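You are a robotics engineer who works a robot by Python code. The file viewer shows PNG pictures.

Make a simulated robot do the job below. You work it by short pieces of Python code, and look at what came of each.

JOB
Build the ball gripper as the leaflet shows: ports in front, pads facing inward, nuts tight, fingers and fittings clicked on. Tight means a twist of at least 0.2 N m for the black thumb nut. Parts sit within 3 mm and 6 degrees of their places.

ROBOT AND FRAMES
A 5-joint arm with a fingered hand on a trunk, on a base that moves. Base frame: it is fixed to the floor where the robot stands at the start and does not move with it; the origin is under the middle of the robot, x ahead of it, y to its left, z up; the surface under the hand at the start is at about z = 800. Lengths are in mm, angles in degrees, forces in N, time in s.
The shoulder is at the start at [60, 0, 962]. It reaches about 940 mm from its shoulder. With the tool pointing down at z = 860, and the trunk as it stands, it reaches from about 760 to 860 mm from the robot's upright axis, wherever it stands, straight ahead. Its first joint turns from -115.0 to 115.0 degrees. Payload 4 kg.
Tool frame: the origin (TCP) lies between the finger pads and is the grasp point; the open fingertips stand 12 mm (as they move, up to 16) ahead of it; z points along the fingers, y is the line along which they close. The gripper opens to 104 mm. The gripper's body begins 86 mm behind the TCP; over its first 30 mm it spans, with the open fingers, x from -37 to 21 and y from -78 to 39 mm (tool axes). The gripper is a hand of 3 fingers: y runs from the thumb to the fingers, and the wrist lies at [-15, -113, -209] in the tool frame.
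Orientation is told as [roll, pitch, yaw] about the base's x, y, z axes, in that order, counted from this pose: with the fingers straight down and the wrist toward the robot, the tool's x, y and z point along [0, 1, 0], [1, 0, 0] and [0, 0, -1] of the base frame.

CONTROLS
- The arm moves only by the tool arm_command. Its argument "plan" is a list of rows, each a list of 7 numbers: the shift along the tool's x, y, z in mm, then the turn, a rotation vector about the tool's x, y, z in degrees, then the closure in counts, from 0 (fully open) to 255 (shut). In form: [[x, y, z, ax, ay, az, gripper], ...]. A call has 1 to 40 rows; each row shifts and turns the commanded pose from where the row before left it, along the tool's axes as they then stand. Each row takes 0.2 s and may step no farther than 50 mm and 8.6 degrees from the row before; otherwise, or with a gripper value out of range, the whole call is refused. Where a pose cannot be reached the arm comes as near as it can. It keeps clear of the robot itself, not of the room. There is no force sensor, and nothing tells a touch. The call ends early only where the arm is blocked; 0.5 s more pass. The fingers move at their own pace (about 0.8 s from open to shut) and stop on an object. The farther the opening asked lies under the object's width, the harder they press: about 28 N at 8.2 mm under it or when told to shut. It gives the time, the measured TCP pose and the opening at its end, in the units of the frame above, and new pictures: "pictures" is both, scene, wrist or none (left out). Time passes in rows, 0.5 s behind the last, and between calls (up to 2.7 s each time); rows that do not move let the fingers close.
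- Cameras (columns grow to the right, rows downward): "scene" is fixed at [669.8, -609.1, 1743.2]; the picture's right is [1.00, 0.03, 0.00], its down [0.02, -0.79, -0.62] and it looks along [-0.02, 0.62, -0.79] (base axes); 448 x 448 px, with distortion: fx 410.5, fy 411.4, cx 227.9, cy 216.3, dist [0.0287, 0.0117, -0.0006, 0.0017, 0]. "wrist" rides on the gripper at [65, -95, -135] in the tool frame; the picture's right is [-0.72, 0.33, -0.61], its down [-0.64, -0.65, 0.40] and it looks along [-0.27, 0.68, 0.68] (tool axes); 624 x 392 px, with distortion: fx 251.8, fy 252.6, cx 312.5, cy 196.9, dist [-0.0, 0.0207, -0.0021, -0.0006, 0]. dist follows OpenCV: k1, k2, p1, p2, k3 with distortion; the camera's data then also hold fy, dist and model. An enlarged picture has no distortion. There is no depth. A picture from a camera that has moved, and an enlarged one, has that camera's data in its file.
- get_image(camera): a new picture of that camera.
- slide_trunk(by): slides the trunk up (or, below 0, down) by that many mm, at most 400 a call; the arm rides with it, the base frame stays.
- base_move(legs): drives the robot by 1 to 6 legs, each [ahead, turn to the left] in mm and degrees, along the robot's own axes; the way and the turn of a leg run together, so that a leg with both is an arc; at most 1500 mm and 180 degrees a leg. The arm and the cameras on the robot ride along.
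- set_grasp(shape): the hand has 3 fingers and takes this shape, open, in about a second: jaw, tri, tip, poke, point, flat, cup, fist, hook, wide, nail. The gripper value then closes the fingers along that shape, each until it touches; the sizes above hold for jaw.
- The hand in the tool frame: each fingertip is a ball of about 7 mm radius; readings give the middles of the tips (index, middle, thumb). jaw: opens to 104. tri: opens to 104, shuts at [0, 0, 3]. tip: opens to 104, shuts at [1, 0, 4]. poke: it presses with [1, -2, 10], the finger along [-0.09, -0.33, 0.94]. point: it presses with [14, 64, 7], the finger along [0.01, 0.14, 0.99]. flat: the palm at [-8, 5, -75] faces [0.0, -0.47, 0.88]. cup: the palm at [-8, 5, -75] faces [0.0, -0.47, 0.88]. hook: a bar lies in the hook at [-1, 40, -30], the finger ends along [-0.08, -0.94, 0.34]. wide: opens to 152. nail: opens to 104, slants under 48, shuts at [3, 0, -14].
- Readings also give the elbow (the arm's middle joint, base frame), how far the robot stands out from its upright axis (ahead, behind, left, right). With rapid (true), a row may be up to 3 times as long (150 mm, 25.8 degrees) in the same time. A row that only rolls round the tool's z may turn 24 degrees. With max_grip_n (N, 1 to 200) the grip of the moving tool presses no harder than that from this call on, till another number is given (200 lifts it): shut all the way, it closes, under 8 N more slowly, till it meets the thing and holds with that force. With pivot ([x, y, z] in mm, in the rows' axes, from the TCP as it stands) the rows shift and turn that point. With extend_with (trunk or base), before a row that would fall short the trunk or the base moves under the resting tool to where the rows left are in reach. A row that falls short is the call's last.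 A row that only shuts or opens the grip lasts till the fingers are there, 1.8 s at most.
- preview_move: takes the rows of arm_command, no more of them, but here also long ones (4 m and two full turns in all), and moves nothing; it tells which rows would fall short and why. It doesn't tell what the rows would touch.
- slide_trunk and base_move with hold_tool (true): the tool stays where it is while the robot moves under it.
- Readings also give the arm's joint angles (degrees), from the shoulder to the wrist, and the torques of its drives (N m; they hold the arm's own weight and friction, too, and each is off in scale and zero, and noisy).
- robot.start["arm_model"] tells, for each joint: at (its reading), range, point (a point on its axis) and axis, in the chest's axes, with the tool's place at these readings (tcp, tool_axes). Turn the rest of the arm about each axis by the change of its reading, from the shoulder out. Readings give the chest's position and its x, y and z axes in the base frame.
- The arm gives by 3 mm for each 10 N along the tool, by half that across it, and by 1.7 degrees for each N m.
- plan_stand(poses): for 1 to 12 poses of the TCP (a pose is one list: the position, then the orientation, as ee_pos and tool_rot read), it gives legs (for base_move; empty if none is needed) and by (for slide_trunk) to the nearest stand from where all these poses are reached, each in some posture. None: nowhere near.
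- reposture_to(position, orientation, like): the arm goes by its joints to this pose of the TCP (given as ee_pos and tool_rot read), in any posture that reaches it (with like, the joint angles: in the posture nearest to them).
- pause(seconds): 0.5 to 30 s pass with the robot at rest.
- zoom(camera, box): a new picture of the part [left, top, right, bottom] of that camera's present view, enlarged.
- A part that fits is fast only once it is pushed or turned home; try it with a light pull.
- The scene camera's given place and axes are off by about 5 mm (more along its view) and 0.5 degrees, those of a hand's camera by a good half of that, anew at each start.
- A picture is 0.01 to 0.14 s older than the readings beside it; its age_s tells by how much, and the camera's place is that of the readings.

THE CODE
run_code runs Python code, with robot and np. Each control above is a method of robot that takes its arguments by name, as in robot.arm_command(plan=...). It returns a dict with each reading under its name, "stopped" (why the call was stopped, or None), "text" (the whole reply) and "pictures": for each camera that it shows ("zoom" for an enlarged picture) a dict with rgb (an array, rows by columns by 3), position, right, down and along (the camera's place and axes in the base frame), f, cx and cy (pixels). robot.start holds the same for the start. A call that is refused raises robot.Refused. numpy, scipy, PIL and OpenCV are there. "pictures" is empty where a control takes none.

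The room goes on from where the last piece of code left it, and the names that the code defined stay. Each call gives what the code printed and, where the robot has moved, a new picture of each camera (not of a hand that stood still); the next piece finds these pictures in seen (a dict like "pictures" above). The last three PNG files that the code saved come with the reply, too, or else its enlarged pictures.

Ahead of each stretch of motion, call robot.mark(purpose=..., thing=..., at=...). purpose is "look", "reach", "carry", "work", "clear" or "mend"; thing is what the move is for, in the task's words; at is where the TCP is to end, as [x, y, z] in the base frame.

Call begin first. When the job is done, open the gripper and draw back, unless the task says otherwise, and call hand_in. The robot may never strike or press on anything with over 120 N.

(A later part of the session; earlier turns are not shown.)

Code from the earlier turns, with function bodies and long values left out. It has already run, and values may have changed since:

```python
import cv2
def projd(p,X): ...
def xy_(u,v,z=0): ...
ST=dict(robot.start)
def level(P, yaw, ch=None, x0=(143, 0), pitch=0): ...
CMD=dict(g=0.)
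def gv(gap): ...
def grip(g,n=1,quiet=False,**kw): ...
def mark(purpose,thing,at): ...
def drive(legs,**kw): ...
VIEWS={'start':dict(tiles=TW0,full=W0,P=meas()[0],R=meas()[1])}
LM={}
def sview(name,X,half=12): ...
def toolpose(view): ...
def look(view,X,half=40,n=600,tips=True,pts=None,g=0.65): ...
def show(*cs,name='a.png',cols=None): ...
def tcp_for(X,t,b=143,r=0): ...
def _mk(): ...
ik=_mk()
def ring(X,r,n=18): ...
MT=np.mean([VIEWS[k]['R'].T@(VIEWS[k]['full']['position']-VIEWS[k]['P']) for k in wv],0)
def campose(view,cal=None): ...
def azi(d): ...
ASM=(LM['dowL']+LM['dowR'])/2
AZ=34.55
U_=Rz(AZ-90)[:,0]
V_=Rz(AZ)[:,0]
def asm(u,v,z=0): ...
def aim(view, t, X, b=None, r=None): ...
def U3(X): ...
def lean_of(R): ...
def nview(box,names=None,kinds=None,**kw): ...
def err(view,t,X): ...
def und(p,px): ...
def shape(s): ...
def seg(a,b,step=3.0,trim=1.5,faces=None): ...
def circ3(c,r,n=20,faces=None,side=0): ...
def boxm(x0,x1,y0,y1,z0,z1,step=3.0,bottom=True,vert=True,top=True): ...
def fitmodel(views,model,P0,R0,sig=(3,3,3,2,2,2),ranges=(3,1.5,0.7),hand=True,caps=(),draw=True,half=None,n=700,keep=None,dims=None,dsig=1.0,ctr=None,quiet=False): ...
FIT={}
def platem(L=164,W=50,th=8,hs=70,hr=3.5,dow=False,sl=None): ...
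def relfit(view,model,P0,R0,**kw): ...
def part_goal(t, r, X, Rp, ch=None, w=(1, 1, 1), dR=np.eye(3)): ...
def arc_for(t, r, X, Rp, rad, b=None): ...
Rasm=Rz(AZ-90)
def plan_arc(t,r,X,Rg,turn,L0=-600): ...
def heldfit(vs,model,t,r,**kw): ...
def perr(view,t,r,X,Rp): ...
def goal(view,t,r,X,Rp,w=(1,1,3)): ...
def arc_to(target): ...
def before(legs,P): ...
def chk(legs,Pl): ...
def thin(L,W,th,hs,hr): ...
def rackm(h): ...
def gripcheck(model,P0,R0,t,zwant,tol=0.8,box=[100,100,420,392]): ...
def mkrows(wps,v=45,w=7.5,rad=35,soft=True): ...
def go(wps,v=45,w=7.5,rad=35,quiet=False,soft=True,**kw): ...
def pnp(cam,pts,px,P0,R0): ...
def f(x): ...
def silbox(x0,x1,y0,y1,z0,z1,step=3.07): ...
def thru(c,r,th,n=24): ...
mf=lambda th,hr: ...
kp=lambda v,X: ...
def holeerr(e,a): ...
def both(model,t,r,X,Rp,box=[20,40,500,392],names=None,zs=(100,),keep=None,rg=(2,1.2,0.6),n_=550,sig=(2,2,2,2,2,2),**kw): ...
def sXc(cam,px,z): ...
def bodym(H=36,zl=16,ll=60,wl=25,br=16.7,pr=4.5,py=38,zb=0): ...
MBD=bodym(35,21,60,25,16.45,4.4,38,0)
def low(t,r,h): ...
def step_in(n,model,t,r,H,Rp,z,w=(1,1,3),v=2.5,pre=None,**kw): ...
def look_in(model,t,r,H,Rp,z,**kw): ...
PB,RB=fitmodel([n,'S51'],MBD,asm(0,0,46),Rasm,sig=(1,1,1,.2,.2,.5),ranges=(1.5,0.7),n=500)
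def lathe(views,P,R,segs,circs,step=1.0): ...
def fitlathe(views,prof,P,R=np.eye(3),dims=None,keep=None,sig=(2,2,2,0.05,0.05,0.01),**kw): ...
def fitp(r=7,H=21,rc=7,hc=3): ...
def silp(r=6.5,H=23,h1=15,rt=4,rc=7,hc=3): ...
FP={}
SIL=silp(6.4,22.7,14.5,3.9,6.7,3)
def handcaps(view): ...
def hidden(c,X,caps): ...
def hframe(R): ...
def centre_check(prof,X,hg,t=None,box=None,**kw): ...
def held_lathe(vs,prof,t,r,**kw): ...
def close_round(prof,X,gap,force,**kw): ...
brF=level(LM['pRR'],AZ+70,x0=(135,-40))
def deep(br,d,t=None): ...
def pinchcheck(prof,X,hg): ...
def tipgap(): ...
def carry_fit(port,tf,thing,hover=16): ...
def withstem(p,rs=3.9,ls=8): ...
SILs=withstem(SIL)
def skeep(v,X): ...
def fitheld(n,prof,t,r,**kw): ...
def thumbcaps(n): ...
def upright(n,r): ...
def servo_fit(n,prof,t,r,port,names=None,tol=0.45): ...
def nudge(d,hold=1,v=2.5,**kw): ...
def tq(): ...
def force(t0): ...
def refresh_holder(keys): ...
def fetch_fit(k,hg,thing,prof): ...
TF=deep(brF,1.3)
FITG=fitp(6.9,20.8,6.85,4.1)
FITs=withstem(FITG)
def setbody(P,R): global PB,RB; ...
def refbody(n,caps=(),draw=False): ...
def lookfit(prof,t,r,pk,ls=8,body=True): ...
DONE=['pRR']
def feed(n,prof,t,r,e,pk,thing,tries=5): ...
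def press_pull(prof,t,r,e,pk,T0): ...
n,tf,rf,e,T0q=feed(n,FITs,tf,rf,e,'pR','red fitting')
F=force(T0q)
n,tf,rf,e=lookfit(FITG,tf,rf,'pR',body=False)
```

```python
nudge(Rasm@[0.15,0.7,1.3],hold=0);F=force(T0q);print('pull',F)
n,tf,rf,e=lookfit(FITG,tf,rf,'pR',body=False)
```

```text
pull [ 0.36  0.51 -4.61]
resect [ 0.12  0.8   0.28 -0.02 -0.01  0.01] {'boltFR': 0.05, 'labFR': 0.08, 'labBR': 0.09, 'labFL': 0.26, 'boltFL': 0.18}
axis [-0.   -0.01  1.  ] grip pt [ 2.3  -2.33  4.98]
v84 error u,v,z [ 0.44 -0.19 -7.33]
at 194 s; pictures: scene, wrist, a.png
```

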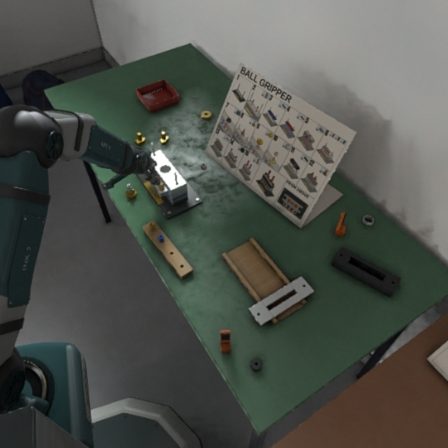

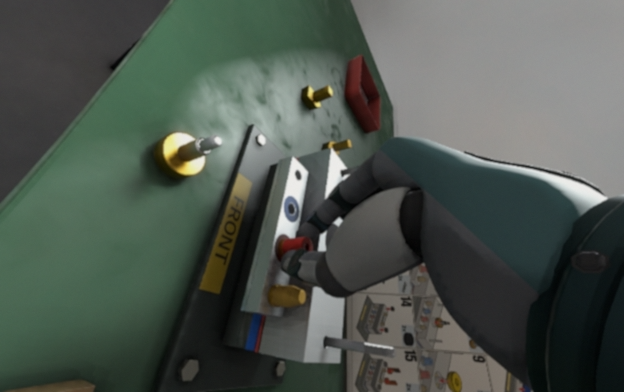

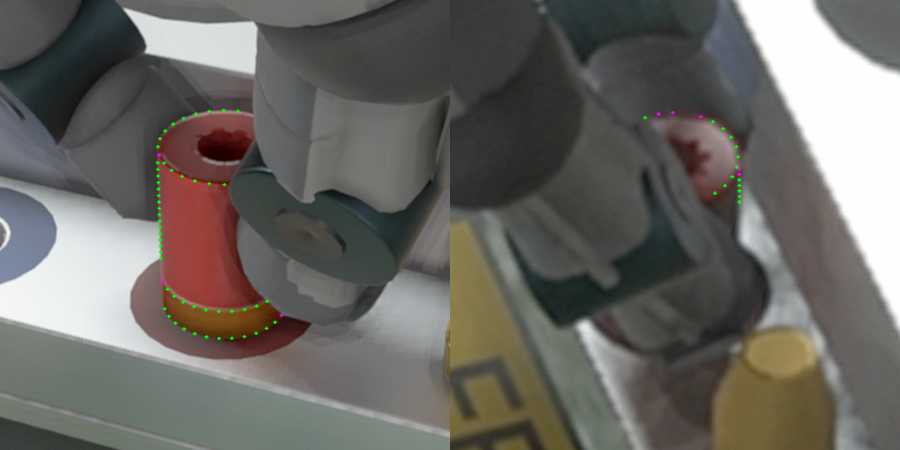

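```python
nudge(np.array([0,0,-2.0]),hold=0)
DONE.append('pR');refresh_holder(['blue','sil1'])
n,Xm,e,eh=fetch_fit('blue',13.5,'blue fitting',FITG)
if abs(eh[0])<1.0:
    grip(255,max_grip_n=9);n,tf,rf=pinchcheck(FITG,Xm,13.5);print(tf+rf@[0,0,13.5])
    if tipgap()>20:
        carry_fit(LM['pB'],tf,'blue fitting',hover=14);n,tf,rf,e=lookfit(FITs,tf,rf,'pB')
        x=upright(n,rf);print(x-[CMD['b'],CMD['r']])
        Q=aim(n,tf+rf@[0,0,-8],LM['pB']+[0,0,1.8],*x);Q+=Rasm@np.r_[0.25*e[:2],0]
        go([(Q,*x)],v=3,w=1.5,quiet=True);n,tf,rf,e=lookfit(FITs,tf,rf,'pB')
```

```text
blue [ 0.05 -1.53 -0.  ]
sil1 [ 0.24 -1.26 -0.  ]
t 198.0 P [473.3  37.6 834.2] uv [237.45 411.15] P-cmd [-0.63 -0.1   0.54] rot err [ 0.   -0.02  0.09] gap 24.4 tips [[-0.4, 18.2, 5.2], [-8.9, -3.7, -47.4], [-0.1, -18.9, 3.1]] stop None
fit d [-0.12 -0.12 -0.47  0.   -0.   -0.  ] sd [0.33 0.4  0.4  0.01 0.01 0.01] [('v86', 67, 62)] 
part minus pinch (left, ahead, up) [-1.63 -0.93 -0.88]
fit d [-0.02 -0.7  -0.37  0.   -0.   -0.  ] sd [0.32 0.38 0.39 0.01 0.01 0.01] [('v87', 74, 64)] 
part minus pinch (left, ahead, up) [ 1.   -1.41  0.74]
at 199 s; pictures: scene, wrist, a.png
```

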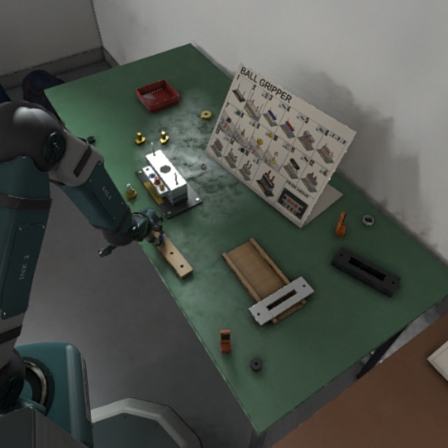

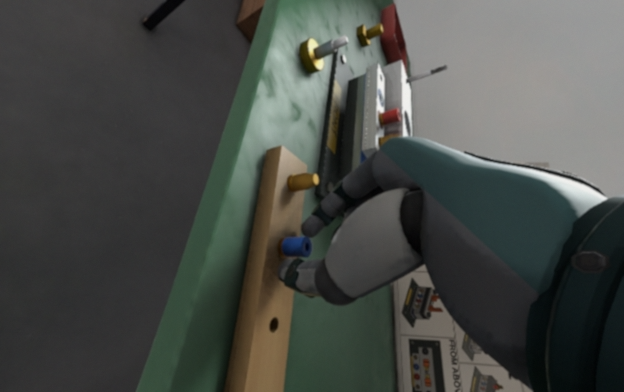

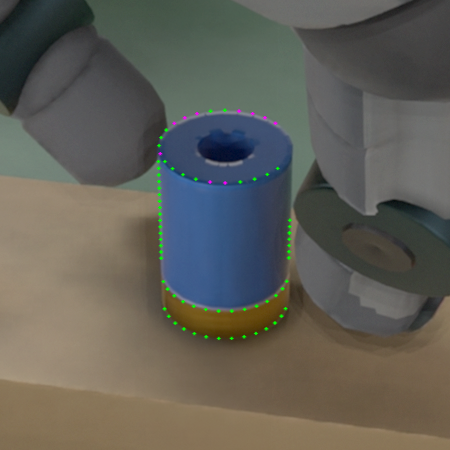

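```python
def to_port(pk,prof,profs,X,hg,thing):
    grip(255,max_grip_n=9);n,tf,rf=pinchcheck(prof,X,hg);print(tf+rf@[0,0,hg])
    assert tipgap()>20
    carry_fit(LM[pk],tf,thing,hover=14);n,tf,rf,e=lookfit(profs,tf,rf,pk)
    x=upright(n,rf);print(x-[CMD['b'],CMD['r']])
    Q=aim(n,tf+rf@[0,0,-8],LM[pk]+[0,0,1.8],*x);Q+=Rasm@np.r_[0.25*e[:2],0]
    go([(Q,*x)],v=3,w=1.5,quiet=True);return lookfit(profs,tf,rf,pk)
n,tf,rf,e=to_port('pB',FITG,FITs,Xm,13.5,'blue fitting')
```

```text
t 200.0 P [476.   37.7 833.1] uv [238.9  413.43] P-cmd [0.57 0.56 0.18] rot err [ 0.   -0.02  0.15] gap 12.5 tips [[1.4, 10.6, 4.0], [-8.8, -4.2, -52.1], [-0.2, -13.6, 2.1]] stop None
fit d [ 0.04  0.4   0.13 -1.37 -1.61  0.  ] sd [0.33 0.42 0.4  0.72 0.59 0.01] [('v88', 60, 52)] 
[ 2.33 -1.9   1.48]
t 203.6 P [424.7 240.1 890.2] uv [ 43.1  485.96] P-cmd [-1.2   0.86 -0.43] rot err [ 0.01 -0.33  0.21] gap 11.4 tips [[2.7, 9.2, 3.3], [-9.3, -3.2, -58.5], [0.1, -10.4, 1.5]] stop None
resect [-0.22 -0.09  0.38 -0.02  0.    0.01] {'labFR': 0.07, 'labBR': 0.05, 'labFL': 0.18, 'boltFL': 0.05}
body [ 0.54  0.42 46.59] -0.37495364490547445
axis [-0.04 -0.01  1.  ] grip pt [ 2.7  -2.92  4.09]
v89 error u,v,z [-0.52 -0.06  5.51]
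[-1.29  2.56]
resect [ 0.19  0.24 -0.18 -0.02 -0.02  0.01] {'labFR': 0.1, 'labBR': 0.04, 'labFL': 0.18, 'boltFL': 0.1}
body [ 0.56  0.33 46.69] -0.3965142481734176
axis [-0.02  0.03  1.  ] grip pt [ 3.05 -3.61  4.04]
v90 error u,v,z [ 1.1  -2.11  2.15]
at 205 s; pictures: scene, wrist, a.png
```

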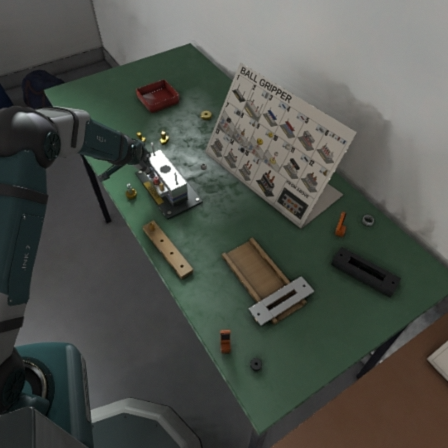

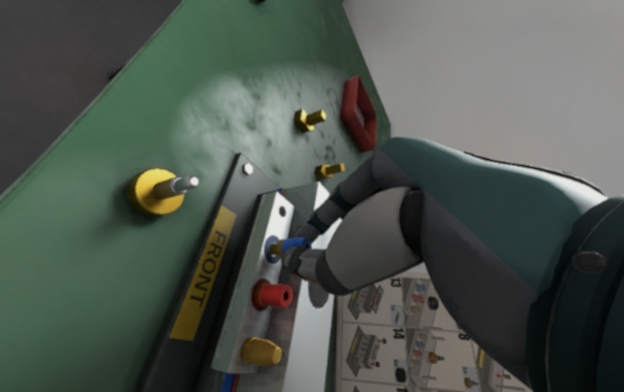

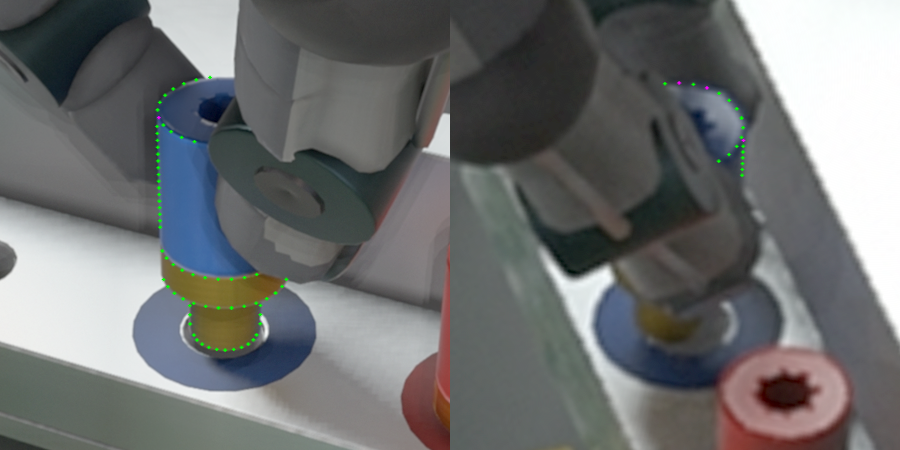

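```python
n,tf,rf,e,T0q=feed(n,FITs,tf,rf,e,'pB','blue fitting',tries=3);print(ST['fingertips'])
```

```text
resect [ 0.29  0.45  0.33 -0.01 -0.01  0.01] {'labFR': 0.09, 'labBR': 0.04, 'labFL': 0.16, 'boltFL': 0.07}
axis [-0.01  0.05  1.  ] grip pt [ 2.98 -4.    3.6 ]
v91 error u,v,z [-0.09 -0.55  0.67]
force [ 1.75 -0.54  1.61]
resect [ 0.62 -0.31  0.   -0.02 -0.02 -0.  ] {'labFR': 0.09, 'labBR': 0.05, 'labFL': 0.18, 'boltFL': 0.1}
axis [-0.03  0.06  1.  ] grip pt [ 2.6  -3.84  3.99]
v92 error u,v,z [ 0.06  0.21 -2.81]
force [ 0.8  -0.46  0.62]
resect [ 0.38  0.07  0.01 -0.04 -0.03  0.04] {'labFR': 0.11, 'labBR': 0.04, 'labFL': 0.21, 'boltFL': 0.08}
axis [-0.04  0.07  1.  ] grip pt [ 2.15 -3.65  3.99]
v93 error u,v,z [ 0.5   0.24 -5.46]
force [ 0.93 -0.08  0.67]
[[0.6, 9.4, 2.9], [-8.7, -3.0, -57.9], [0.1, -11.0, 2.0]]
at 208 s; pictures: scene, wrist, a.png
```

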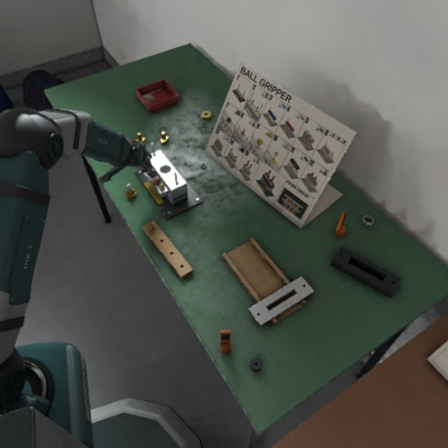

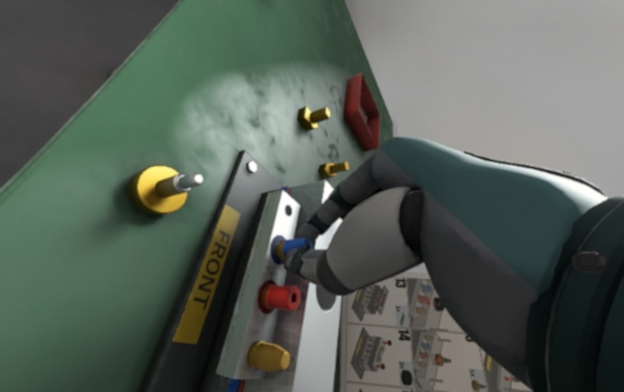

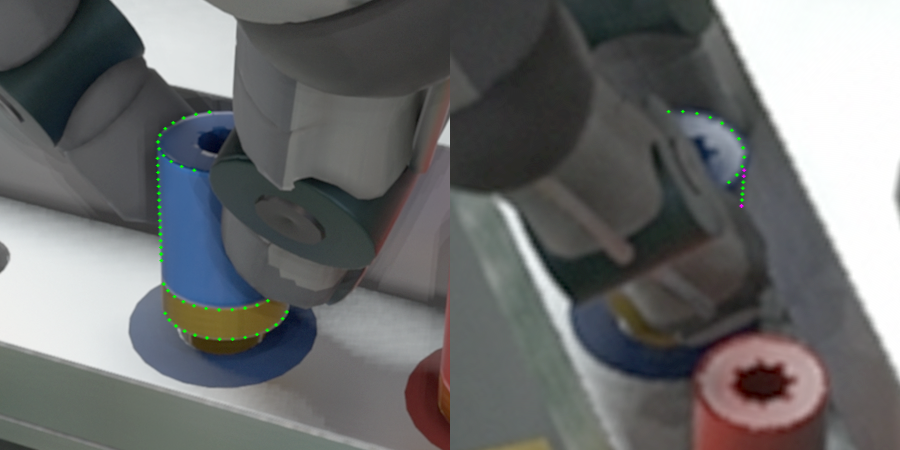

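```python
def press_pull(prof,t,r,e,pk,T0,side=(0,0)):
    nudge(Rasm@np.r_[side,-(8+e[2])-5.5],hold=0,v=2.2);F=force(T0);print('press',F)
    n,t,r,e1=lookfit(prof,t,r,pk,body=False)
    nudge(Rasm@np.r_[0.2*F[:2],0]+[0,0,0.62*F[2]+3.6],hold=0,v=3);F=force(T0);print('pull',F)
    if np.hypot(*F[:2])>0.45*abs(F[2]) or F[2]>-3:
        nudge(Rasm@np.r_[0.33*F[:2],np.clip(0.6*(F[2]+3.8),0,2)],hold=0);F=force(T0);print('pull',F)
    n,t,r,e2=lookfit(prof,t,r,pk,body=False);return n,t,r,e2,F
n,tf,rf,e,F=press_pull(FITG,tf,rf,e,'pB',T0q,side=(0.2,-0.7))
```

```text
press [ 1.97 -1.91  7.7 ]
resect [ 0.57  0.13 -0.63 -0.03 -0.03  0.01] {'labFR': 0.11, 'labBR': 0.03, 'labFL': 0.2, 'boltFL': 0.13}
axis [-0.05  0.06  1.  ] grip pt [ 1.31 -3.96  2.12]
v94 error u,v,z [ 0.71 -0.23 -7.63]
pull [ 1.52 -0.56 -3.33]
pull [ 0.03  0.4  -4.22]
resect [-0.41  0.84  0.04 -0.03 -0.02  0.04] {'labFR': 0.12, 'labBR': 0.03, 'labFL': 0.24, 'boltFL': 0.06}
axis [-0.03  0.02  1.  ] grip pt [ 1.56 -4.37  1.34]
v95 error u,v,z [ 0.83 -0.73 -3.07]
at 210 s; pictures: scene, wrist, a.png
```

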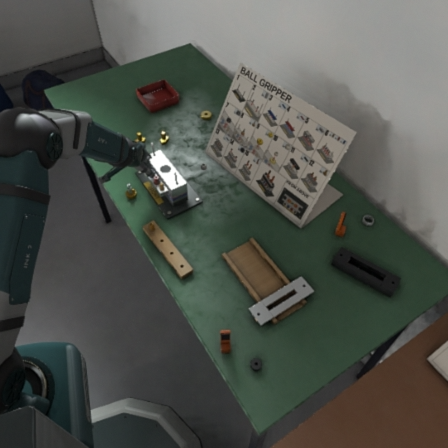

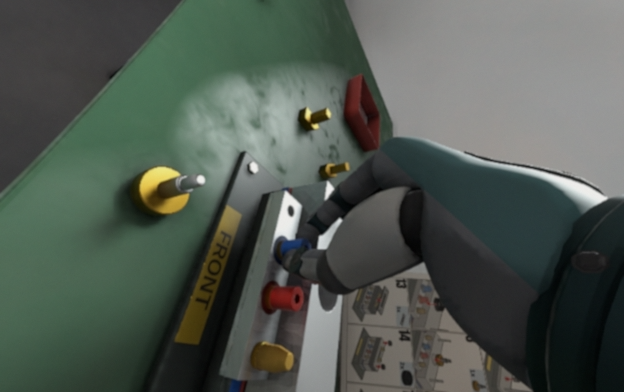

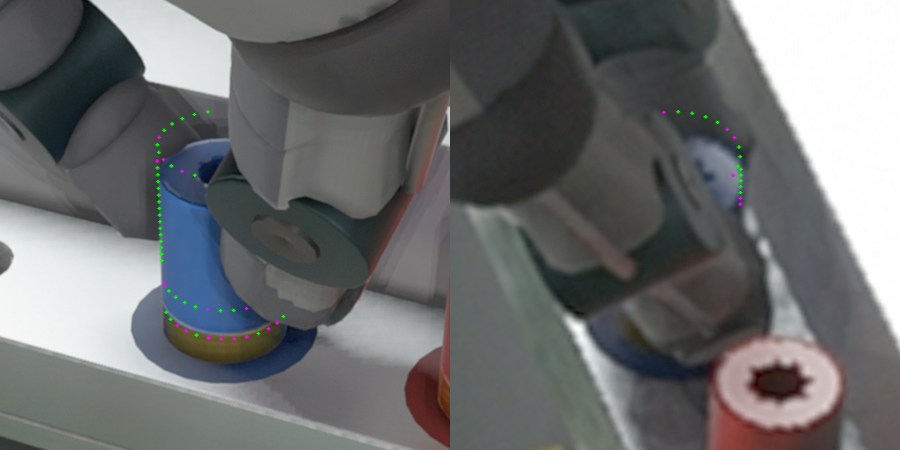

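```python
nudge(np.array([0,0,-2.5]),hold=0)
DONE.append('pB');refresh_holder(['sil1'])
def fetch_fit(k,hg,thing,prof):
    X=FP[k];Q=tcp_for(X+[0,0,hg],TF,*brF)+[0.6,0.0,0.0]
    P0=CMD['P'].copy();mark('clear','fitting',P0+[0,0,30]);grip(gv(19),quiet=True)
    mark('reach',thing,Q)
    go([(P0+[0,0,28],),(P0-40*V_+35*U_+[0,0,45],None,None,gv(22)),(Q+[0,0,55],*brF,gv(22)),(Q,)],v=40,rad=22)
    n,Xm,e,eh=centre_check(prof,X,hg,TF)
    if abs(eh[0])>0.8 or abs(eh[1])>1.8 or abs(eh[2])>1.5:
        nudge(e*0.6,hold=0);n,Xm,e,eh=centre_check(prof,X,hg,TF)
    return n,Xm,e,eh
TF=deep(brF,1.0)
n,Xm,e,eh=fetch_fit('sil1',11,'silencer fitting',SIL)
```

```text
sil1 [-0.16  0.03 -0.  ]
t 214.1 P [442.3  77.5 830.6] uv [187.01 408.24] P-cmd [-0.78  1.18 -0.26] rot err [-0.12  0.05  0.21] gap 22.8 tips [[0.1, 18.3, 4.2], [-8.5, -3.8, -46.1], [-0.2, -19.1, 2.9]] stop None
fit d [-0.47 -0.56 -0.46  0.   -0.    0.  ] sd [0.36 0.51 0.39 0.01 0.01 0.01] [('v97', 59, 46)] 
part minus pinch (left, ahead, up) [-0.87 -1.08 -0.21]
fit d [-0.32 -0.41 -0.52  0.    0.    0.  ] sd [0.34 0.48 0.39 0.01 0.01 0.01] [('v98', 59, 54)] 
part minus pinch (left, ahead, up) [-0.92 -1.05 -0.24]
at 214 s; pictures: scene, wrist, a.png
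```

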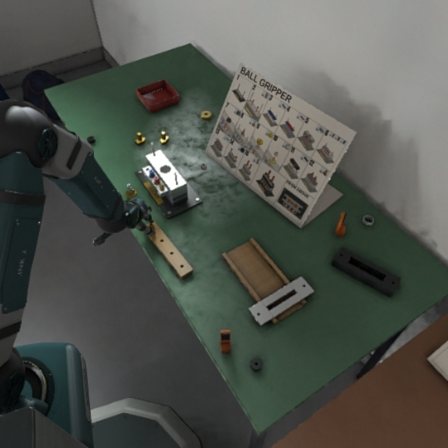

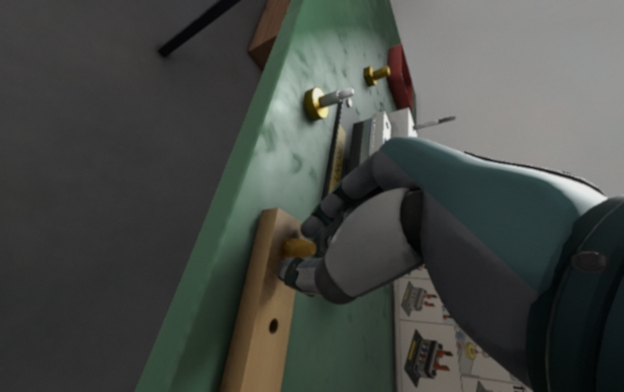

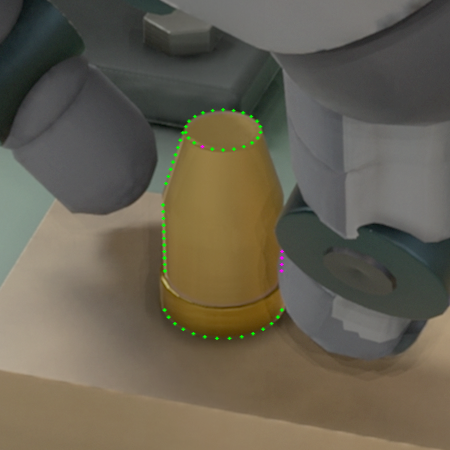

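```python
nudge(e*0.5,hold=0);n,Xm,e,eh=centre_check(SIL,FP['sil1'],11,TF)
if -1.0<eh[0]<1.0:n,tf,rf,e=to_port('pL',SIL,SILs,Xm,11,'silencer fitting')
```

```text
fit d [ 0.32  0.23 -0.17  0.   -0.   -0.  ] sd [0.35 0.47 0.37 0.01 0.01 0.01] [('v99', 74, 62)] 
part minus pinch (left, ahead, up) [ 0.68 -0.83 -0.14]
t 216.1 P [444.2  76.7 830.7] uv [188.74 409.36] P-cmd [-0.12  1.27  0.08] rot err [-0.21  0.03  0.07] gap 9.6 tips [[1.3, 10.1, 4.5], [-9.2, -2.8, -49.8], [-0.3, -12.7, 2.3]] stop None
fit d [ 0.53 -0.26 -0.23  0.77 -0.13 -0.  ] sd [0.32 0.45 0.42 0.75 0.66 0.01] [('v100', 43, 41)] 
[ 1.33 -2.57  3.  ]
t 219.6 P [405.4 265.3 888.4] uv [ 11.4  484.36] P-cmd [-1.05  0.64 -0.74] rot err [-0.22  0.01  0.08] gap 9.2 tips [[1.3, 10.1, 4.5], [-8.7, -2.0, -59.0], [0.1, -12.8, 3.6]] stop None
resect [-0.23  0.83  0.22  0.01  0.   -0.01] {'labFL': 0.05, 'boltFL': 0.03}
body [ 0.43 -0.01 46.67] -0.31904172484956916
axis [-0.04  0.    1.  ] grip pt [ 1.33 -1.86  3.45]
v101 error u,v,z [-2.44 -0.9   4.85]
[-1.57  1.95]
resect [-0.76  0.31 -0.56 -0.01  0.01 -0.  ] {'labFL': 0.08, 'boltFL': 0.08}
body [ 0.49 -0.17 46.78] -0.36636387318651487
axis [0. 0. 1.] grip pt [ 1.71 -1.62  3.62]
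v102 error u,v,z [ 0.12 -0.39  1.84]
at 221 s; pictures: scene, wrist, a.png
```

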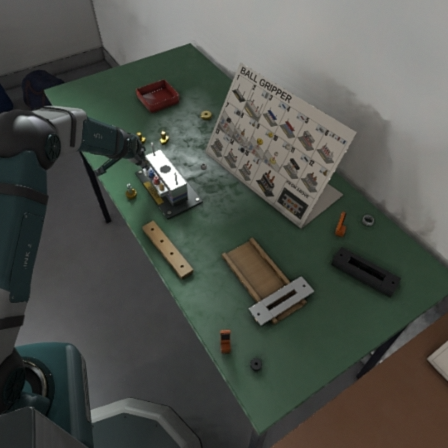

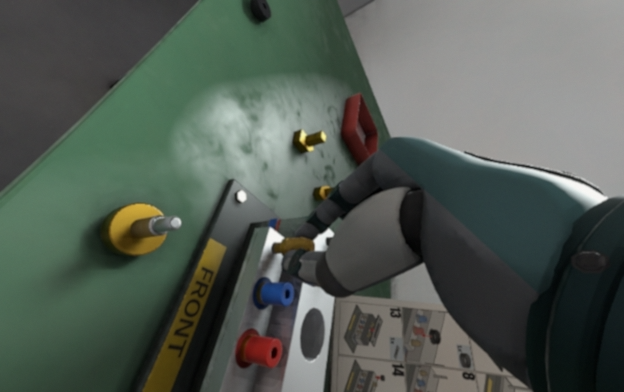

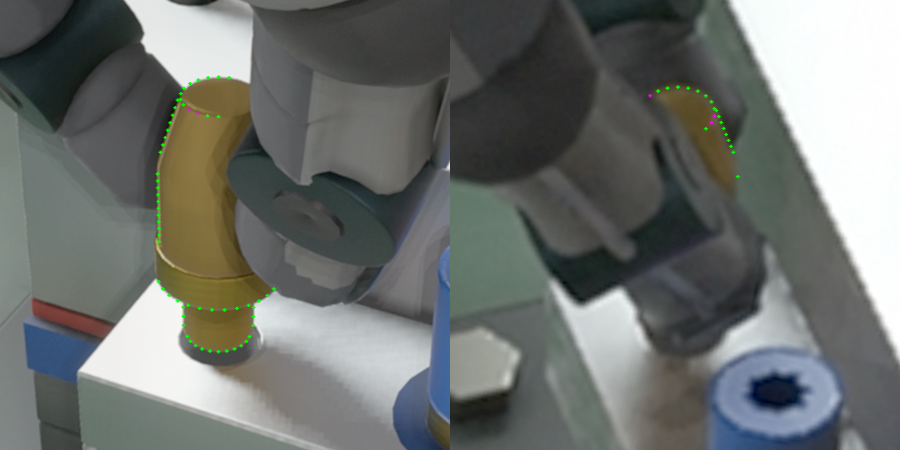

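```python
_lookfit=lookfit
def fitheld(n,prof,t,r,**kw):
    return held_lathe([n,'S'+n[1:]],prof,t,r,keep=skeep,**dict(dict(sig=(1.5,1.5,1.5,2,2,.01),ranges=(3,1.5,0.9,0.5),n=450,half=24,hand=False,caps=()),**kw))
n,tf,rf,e,T0q=feed(n,SILs,tf,rf,e,'pL','silencer fitting',tries=4)
if e[2]<-3:n,tf,rf,e,F=press_pull(SIL,tf,rf,e,'pL',T0q)
```

```text
resect [-0.82  1.03 -0.01  0.    0.01 -0.  ] {'labFL': 0.1, 'boltFL': 0.07}
axis [ 0.01 -0.01  1.  ] grip pt [ 1.93 -1.58  3.15]
v103 error u,v,z [-0.46 -0.13 -0.73]
force [-1.05  1.53  0.67]
resect [-0.19  0.22 -0.52 -0.01 -0.01 -0.  ] {'labFL': 0.08, 'boltFL': 0.09}
axis [ 0.01 -0.    1.  ] grip pt [ 1.73 -1.86  3.24]
v104 error u,v,z [ 0.08  0.15 -3.78]
force [ 0.89 -0.66  1.43]
press [ 1.8  -1.2   7.42]
resect [ 0.41  0.25 -0.35 -0.   -0.01 -0.02] {'labFL': 0.08, 'boltFL': 0.1}
axis [ 0.02 -0.01  1.  ] grip pt [ 1.05 -2.    2.25]
v105 error u,v,z [-0.65  0.81 -8.61]
pull [-0.99  0.74 -4.56]
resect [ 0.3   0.48 -0.13 -0.   -0.01 -0.01] {'labFL': 0.07, 'boltFL': 0.08}
axis [ 0.01 -0.01  1.  ] grip pt [ 2.03 -2.05  3.83]
v106 error u,v,z [-0.57  0.82 -8.6 ]
at 225 s; pictures: scene, wrist, a.png
```

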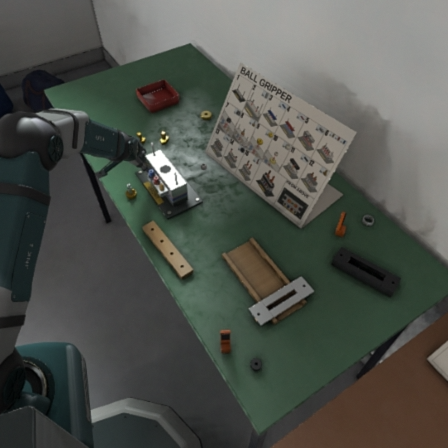

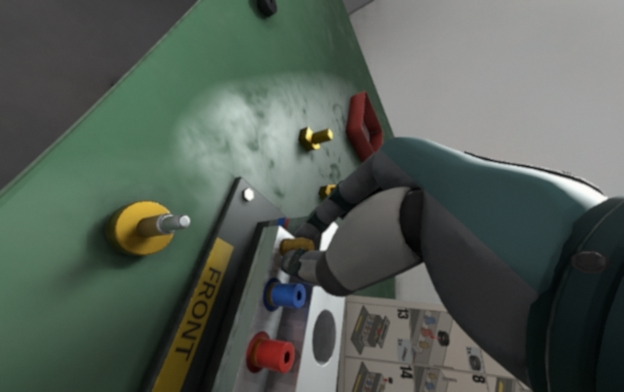

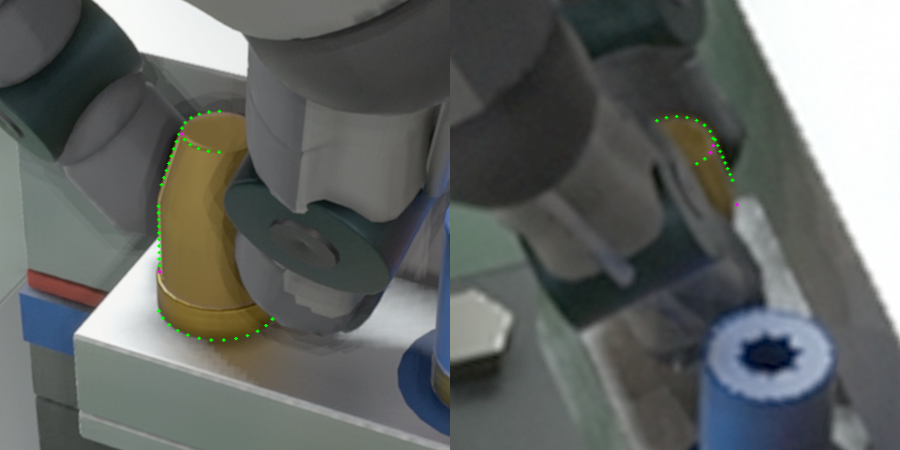

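```python
nudge(np.array([0,0,-2.0]),hold=0);DONE.append('pL')
mark('clear','silencer fitting',CMD['P']+[0,0,80])
grip(gv(19),quiet=True);P0=CMD['P'].copy()
go([(P0+[0,0,30],),(P0+[0,0,90]-25*V_+15*U_,)],v=35,rad=20)
n=nview([100,20,420,392]);cpos=campose(n)[0];sview('Sc',[cpos,CMD['P']],20)
a=look('Sc',cpos,70,500,tips=False,pts=cpos)
a2=look(n,asm(0,-30,35),90,600,tips=False)
sp=lambda r,H:([(r,2,r,H-2)],[(r-0.7,H-1,'far'),(r-0.7,0.8,'near')])
XS=fitlathe(['S','v1'],sp,xy_(490,941,802),dims=[15,12],sig=(4,4,1,.01,.01,.01),ranges=(4,2,1,0.6),hand=False,n=300)[0];print(U3(XS));ims=FIT['ims']
show(a,a2);show(*ims,name='b.png')
# wall distance by plane sweep
uu,zz=np.meshgrid(np.arange(450,900,2.),np.arange(850,1050,2.))
def full_sample(v,P):
    f=VIEWS[v]['full'];c,A=campose(v);M=A@VIEWS[v]['A'].T;g=dict(f,position=c,right=M@f['right'],down=M@f['down'],along=M@f['along']);uv=projd(g,P.reshape(-1,3)).reshape(*P.shape[:2],2).astype(np.float32)
    return cv2.remap(np.asarray(f['rgb']).mean(-1).astype(np.float32),uv[...,0],uv[...,1],cv2.INTER_LINEAR,borderValue=np.nan)
for d in range(1000,1065,8):
    P=uu[...,None]*U_+d*V_+zz[...,None]*[0,0,1];A=[full_sample(v,P) for v in('S','v1')];ok=np.isfinite(A[0]+A[1]);A=[np.nan_to_num(x,nan=np.nanmean(x)) for x in A]
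    A=[np.clip(cv2.GaussianBlur(x,(0,0),2)-cv2.GaussianBlur(x,(0,0),9),-2,2) for x in A];print(d,np.corrcoef(A[0][ok],A[1][ok])[0,1].round(2),end='; ')
```

```text
t 228.2 P [395.6 238.6 968.3] uv [ 27.84 461.14] P-cmd [-1.32  2.68  1.9 ] rot err [ 0.12  0.24 -0.02] gap 19.7 tips [[0.2, 15.6, 3.8], [-9.0, -4.6, -47.3], [-0.5, -19.3, 2.9]] stop None
fit d [-2.67  0.27  0.01  0.   -0.   -0.  ] sd [0.15 0.17 0.25 0.01 0.01 0.01] [('S', 56, 45), ('v1', 58, 51)] [15.27 13.47]
[488.26 938.95 802.01]
1000 0.36; 1008 0.35; 1016 0.38; 1024 0.43; 1032 0.47; 1040 0.52; 1048 0.51; 1056 0.47; 1064 0.42;
at 228 s; pictures: scene, wrist, a.png, b.png
```

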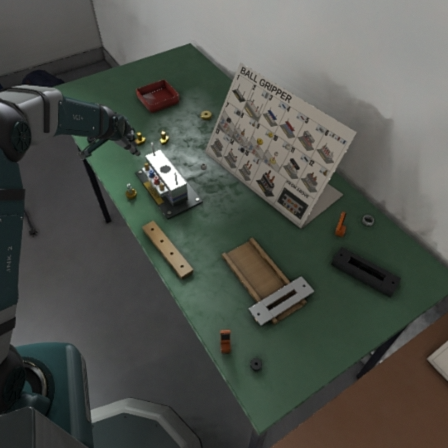

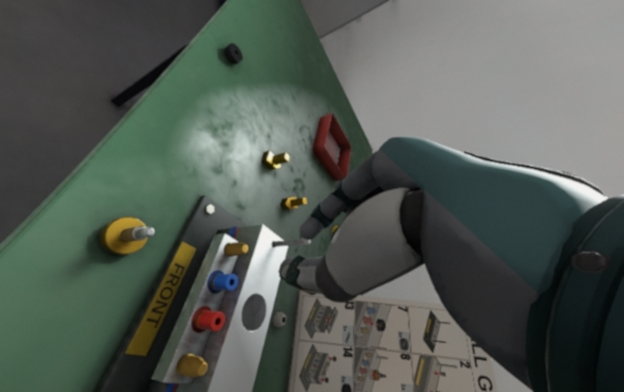

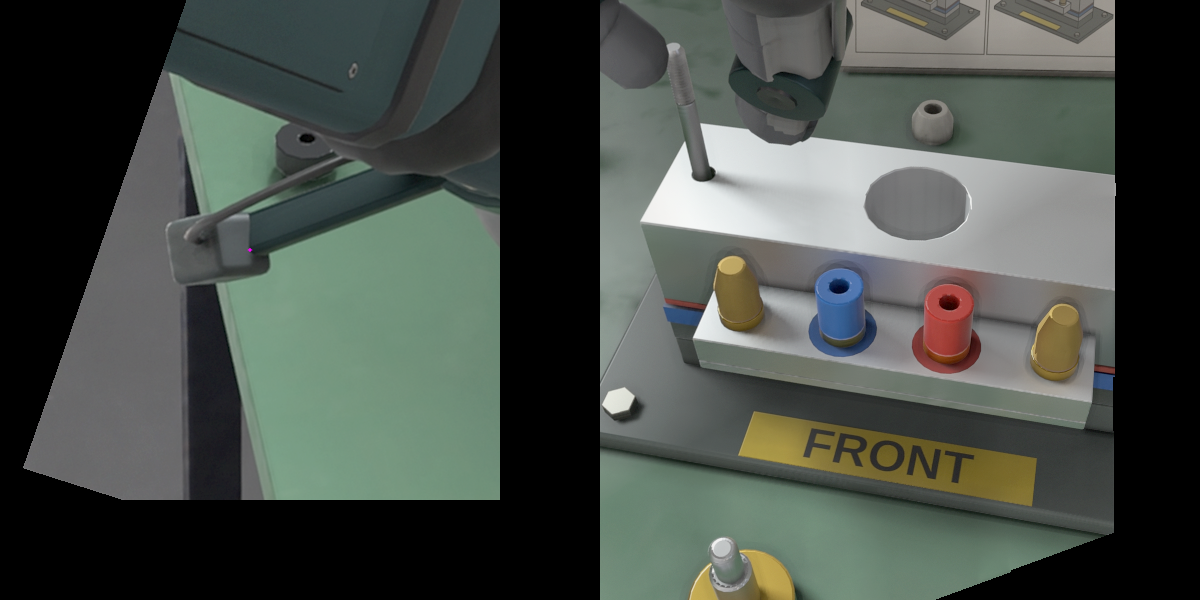

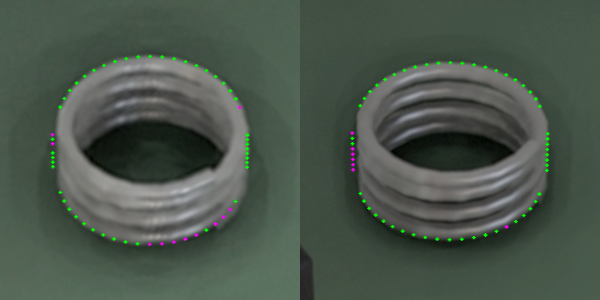

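```python
LEG=arc_to((435,120));Pl,ch2=before(LEG,xy_(462,690,950));brS=level(XS,AZ-28,ch2,x0=(140,25))
q,R,ok=ik(XS+[0,0,12],*brS,ch2);print(LEG,brS,q,ok,lean_of(R),'camera',U3(XS+[0,0,12]+R@MT),U3(XS+[0,0,12]+R@(MT+[6,-16,-16])),U3(Pl));chk(LEG,Pl)
mark('reach','spring',XS+[0,0,12])
go([((CMD['P']+Pl)/2+[0,0,10],(CMD['b']+brS[0])/2+3,(CMD['r']+brS[1])/2),(Pl,*brS,gv(40))],v=45,w=8.2,rad=60,soft=False)
drive(LEG);
```

```text
[[197.56967660527783, -44.472133449601635]] [140.28  24.94] [38.5  72.93 54.3  13.05 24.94] True 15.639417463800017 camera [420.97 865.43 961.14] [412.16 851.99 978.17] [207.59 428.13 950.  ]
max v chest 321.0 column 158.0
hand [(269, 537), (355, 626), (462, 690)]
end [435. 120.] heading 30.2 shoulder [404.85 171.87]
t 230.6 P [470.1  73.6 950.3] uv [205.99 428.93] P-cmd [-0.25  1.77  0.3 ] rot err [ 0.19 -0.08  0.09] gap 39.1 tips [[-0.4, 26.9, 4.4], [-9.0, -4.6, -47.3], [0.5, -26.9, 3.4]] stop None
base [436.69 116.85] 1132.9 heading 30.38
t 233.4 P [830.2  10.8 951.1] uv [461.93 689.9 ] P-cmd [0. 0. 0.] rot err [-0.04  0.05 -0.21] gap 39.1 tips [[-0.4, 26.9, 4.4], [-9.0, -4.6, -47.3], [0.5, -26.9, 3.4]] stop None
at 233 s; pictures: scene, wrist
```

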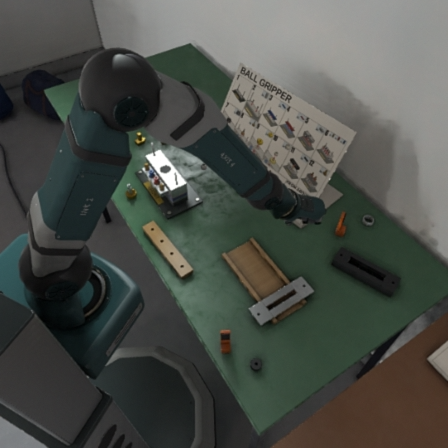

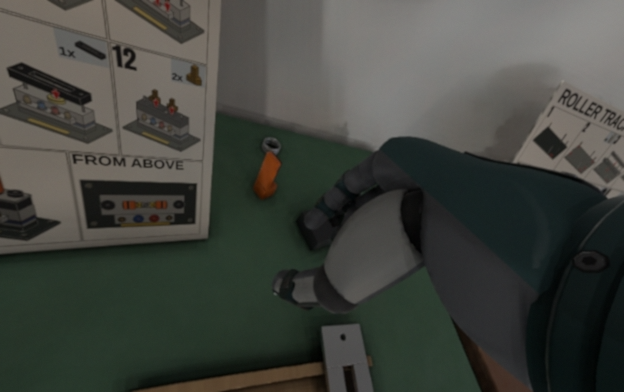

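```python
n=nview([100,0,330,260])
# right edge of the leaflet from two views
Lb=xy_(409,765,802);Lt=xy_(385,911,1065);Pm,Rm=fitmodel([n,'S'],seg(-(Lt-Lb)*0.45,(Lt-Lb)*0.2,8),(Lb+Lt)/2,np.eye(3),sig=(5,5,5,1,1,1),ranges=(8,4,1.5),hand=False,n=300);ed=Rm@(Lt-Lb);ed/=np.linalg.norm(ed);print(U3(Pm))
def edist(X):d=X-Pm;return np.linalg.norm(d-ed*(d@ed))
brS=level(XS,AZ-35,x0=(138,35));TS=deep(brS,1.0);Pg=tcp_for(XS+[0,0,10],TS,*brS);q,R,ok=ik(Pg,*brS);print(brS,lean_of(R),q,ok,[edist(Pg+R@(MT+d)).round() for d in(np.zeros(3),np.array([6,-16,-16]),np.array([-15-63,-113+96,-209+135]))])
Q=aim(n,TS,XS+[0,0,10],*brS);mark('reach','spring',Q)
go([(Q*[1,1,0]+[0,0,950]+8*U_,*brS),(Q+[0,0,22]+2*U_,)],v=40,rad=45)
SPR=sp(15.1,13.5)
n=nview([230,170,380,310]);Xm=fitlathe([n],SPR,XS,sig=(2,2,0.6,.01,.01,.01),ranges=(3,1.5,0.8),n=500,half=45)[0];print(edist(campose(n)[0]))
```

```text
fit d [-4.69 -0.84  2.28 -0.4   0.48 -0.03] sd [1.81 1.74 4.34 0.42 0.4  0.87] [('v108', 24, 24), ('S', 24, 24)] 
[395.03 833.66 935.78]
[137.73  34.03] 22.124193241042267 [38.91 72.35 57.23  8.15 34.03] True [np.float64(38.0), np.float64(28.0), np.float64(127.0)]
t 236.1 P [1053.4  127.5  834.8] uv [492.4  939.92] P-cmd [ 1.4  -1.45 -2.48] rot err [ 0.08  0.1  -0.3 ] gap 38.9 tips [[-0.4, 26.9, 4.4], [-9.0, -4.6, -47.3], [-0.2, -27.7, 2.6]] stop None
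fit d [ 0.21 -0.26  0.18  0.    0.    0.  ] sd [0.36 0.12 0.55 0.01 0.01 0.01] [('v109', 39, 24)] 
40.14801322694767
at 236 s; pictures: scene, wrist, a.png
```

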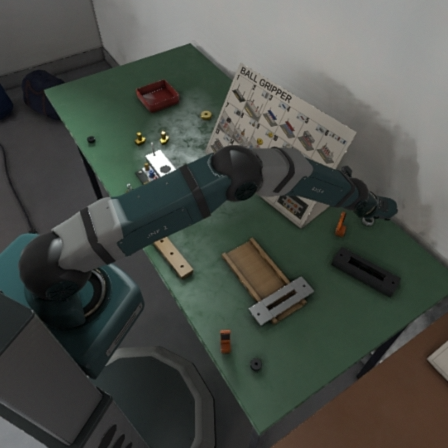

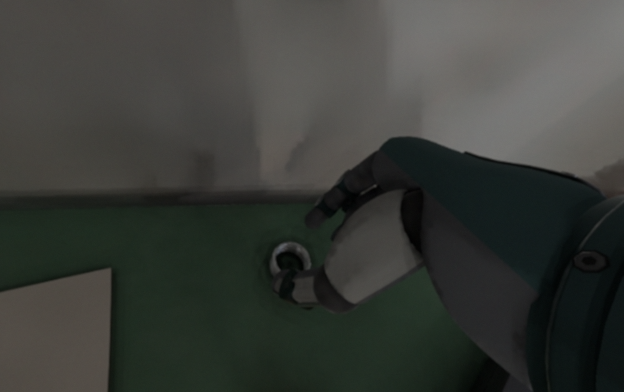

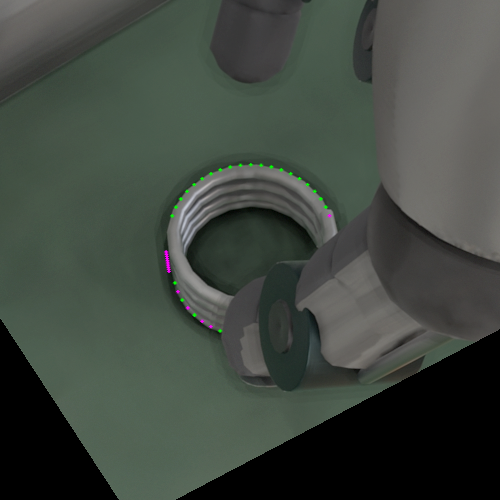

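```python
SPR=([(14.8,2,14.8,11.5)],[(14.3,12.5,'far'),(14.3,0.8,'near'),(12.2,12.2,'near')])
go([(aim(n,TS,Xm+[0,0,10.3])+[0,0,0.5],None,None,gv(36))],v=9)
BIG=[230,170,380,310]
n,Xm,e,eh=centre_check(SPR,XS,10.3,TS,box=BIG,half=32)
if abs(eh[0])>1.3 or abs(eh[2])>1.3 or abs(eh[1])>2.5:
    nudge(e*0.7,hold=0);n,Xm,e,eh=centre_check(SPR,XS,10.3,TS,box=BIG,half=32)
grip(255,max_grip_n=5)
n=nview(BIG);P,R=toolpose(n);Xm,Rm=fitlathe([n],SPR,Xm,sig=(1.5,1.5,0.5,1,1,.01),ranges=(2,1.2,0.6),n=500,half=32);ts,rs=R.T@(Xm-P),R.T@Rm;print(ts+rs@[0,0,10.3])
```

```text
t 237.4 P [1050.8  130.8  817.6] uv [488.2  939.65] P-cmd [ 0.22 -0.41 -0.67] rot err [ 0.08 -0.    0.01] gap 36.1 tips [[-0.4, 25.2, 4.7], [-9.0, -4.6, -47.3], [-0.3, -25.3, 3.4]] stop None
fit d [ 0.93 -0.32  0.31  0.   -0.    0.  ] sd [0.3  0.09 0.43 0.01 0.01 0.01] [('v110', 51, 39)] 
part minus pinch (left, ahead, up) [-1.26  1.07 -2.25]
fit d [ 0.11  0.46  0.16  0.    0.   -0.  ] sd [0.27 0.08 0.41 0.01 0.01 0.01] [('v111', 55, 42)] 
part minus pinch (left, ahead, up) [-0.52 -0.65  0.2 ]
t 239.0 P [1051.6  131.8  814.5] uv [487.83 940.88] P-cmd [ 0.28  1.48 -2.19] rot err [ 0.08 -0.   -0.  ] gap 26.0 tips [[0.0, 18.3, 4.1], [-9.3, -4.1, -51.8], [0.1, -20.8, 3.3]] stop None
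fit d [0.03 0.15 0.03 0.21 0.1  0.  ] sd [0.38 0.14 0.46 0.76 0.73 0.01] [('v112', 43, 30)] 
[-0.99 -1.82  2.6 ]
at 239 s; pictures: scene, wrist, a.png
```

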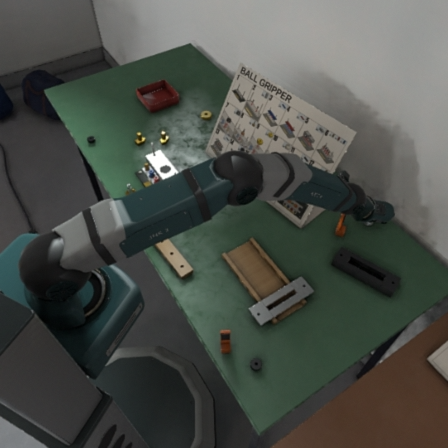

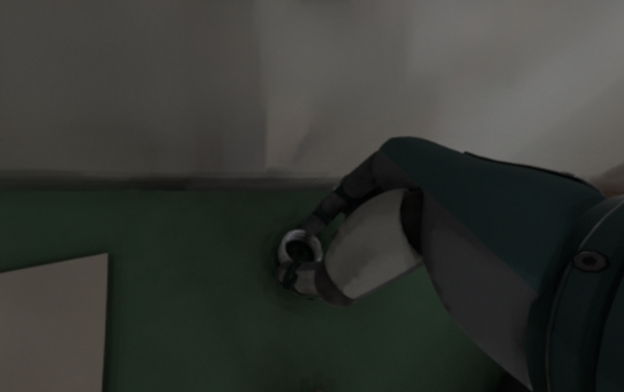

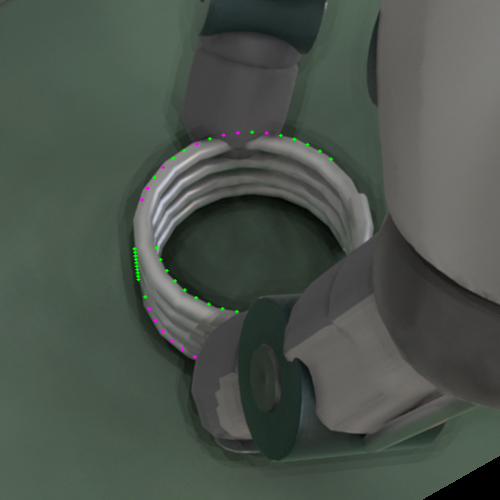

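```python
H=LM['bore'];Pt=tcp_for(H+[0,0,8],ts,CMD['b'],CMD['r']);mark('carry','spring',Pt-[0,0,10])
P0=CMD['P'].copy()
go([(P0*[1,1,0]+[0,0,955]+8*U_,),(xy_(455,690,965),),(xy_(230,590,970),),(Pt*[1,1,0]+[0,0,965],),(Pt,)],v=45,rad=45)
def fitcaps():return [(LM[k]+[0,0,3],LM[k]+[0,0,19],8) for k in DONE]
n=nview([100,80,440,392],['boltFL','labFL','labFR','studL','jawA','jawB','cap']);sn='S'+n[1:];sview(sn,[H,H+[0,0,35]],16)
P,R=toolpose(n);refbody(n,caps=fitcaps()+[(P+R@ts+[0,0,6],P+R@ts+[0,0,7],18)])
ts,rs=held_lathe([n,sn],SPR,ts,rs,sig=(1.5,1.5,1.5,3,3,.01),ranges=(3,1.5,0.7),n=500,half=36);print('axis',Rasm.T@R@rs[:,2]);e=err(n,ts,LM['bore'])
```

```text
t 243.9 P [466.6 246.4 901.9] uv [ 61.68 524.05] P-cmd [ 0.06  1.27 -1.22] rot err [-0.09  0.05 -0.06] gap 25.5 tips [[0.0, 18.3, 4.1], [-8.1, -4.0, -54.1], [1.4, -20.3, 3.0]] stop None
resect [-0.08 -0.09  0.32 -0.05  0.03  0.02] {'boltFL': 0.02, 'labFL': 0.03, 'studL': 0.11, 'jawA': 0.09, 'jawB': 0.07, 'cap': 0.02}
body [ 0.27  0.16 46.63] -0.07810354922580132
fit d [-0.7  -0.55  1.07  1.37 -2.64 -0.  ] sd [0.26 0.29 0.44 1.71 0.95 0.01] [('v113', 41, 33), ('S113', 5, 2)] 
axis [-0.01 -0.04  1.  ]
v113 error u,v,z [-0.97 -1.38  8.66]
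at 244 s; pictures: scene, wrist, a.png
```

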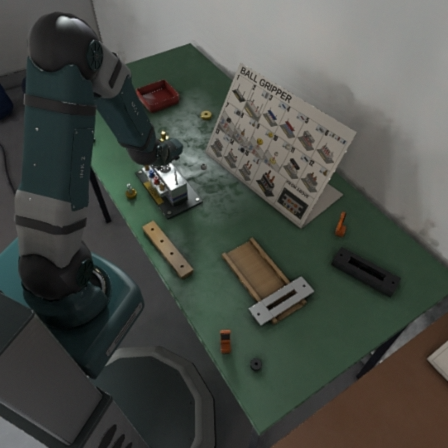

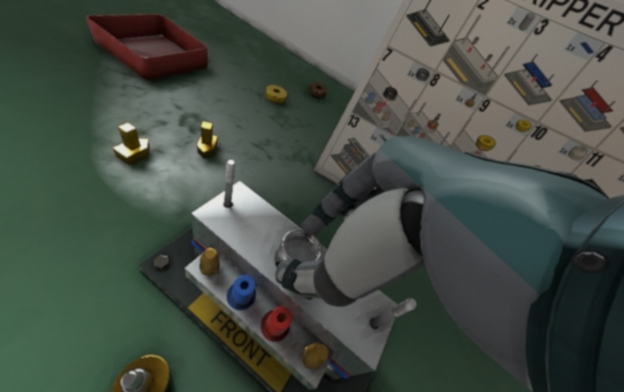

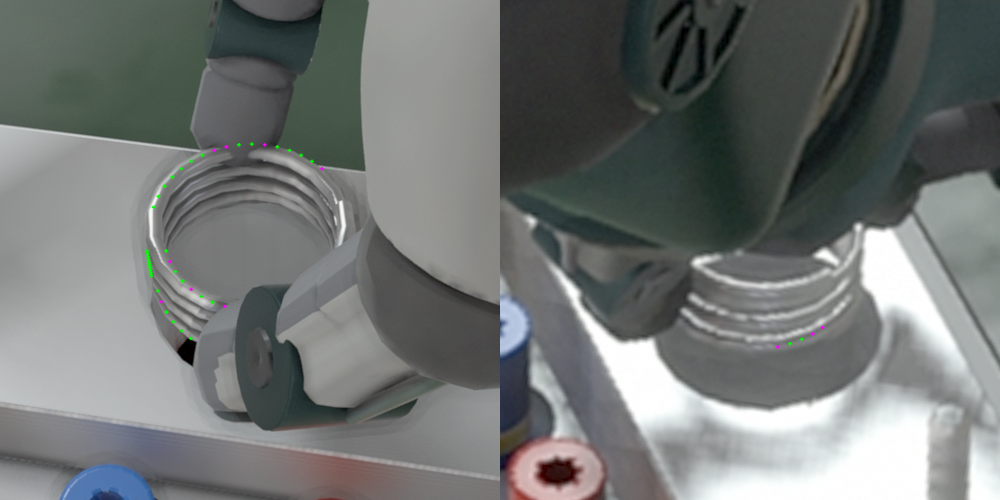

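```python
T0q=tq()
go([(CMD['P']+Rasm@[0.7,0.9,-6],),(CMD['P']+Rasm@[0.7,0.9,-11],)],v=3,rad=1);print(force(T0q))
n=nview([100,80,440,392],['boltFL','labFL','labFR','studL','jawA','jawB','cap']);sn='S'+n[1:];sview(sn,[H,H+[0,0,35]],16)
t2,r2=held_lathe([n],SPR,ts,rs,sig=(0.7,0.7,0.7,2,2,.01),ranges=(2,1.2,0.7),n=500,half=36);e=err(n,t2,LM['bore'])
show(FIT['ims'][0],look(sn,H+[0,0,5],36,500,tips=False,pts=ring(LM['bore'],16.45,30),g=0.8))
```

```text
t 245.1 P [467.7 244.9 893.9] uv [ 63.54 524.1 ] P-cmd [ 0.02 -0.17  1.78] rot err [-0.02 -0.02 -0.  ] gap 25.5 tips [[0.0, 18.3, 4.1], [-8.1, -4.0, -54.1], [1.4, -20.3, 3.0]] stop None
[0.99 0.42 4.22]
resect [-0.16  0.21 -0.14 -0.06  0.    0.02] {'boltFL': 0.02, 'labFL': 0.03, 'studL': 0.08, 'jawA': 0.12, 'jawB': 0.07, 'cap': 0.02}
fit d [-0.06  0.05  0.08  0.52 -0.25  0.  ] sd [0.27 0.34 0.53 1.44 0.82 0.01] [('v114', 39, 33)] 
v114 error u,v,z [ 0.64 -0.4  -0.1 ]
at 245 s; pictures: scene, wrist, a.png
```

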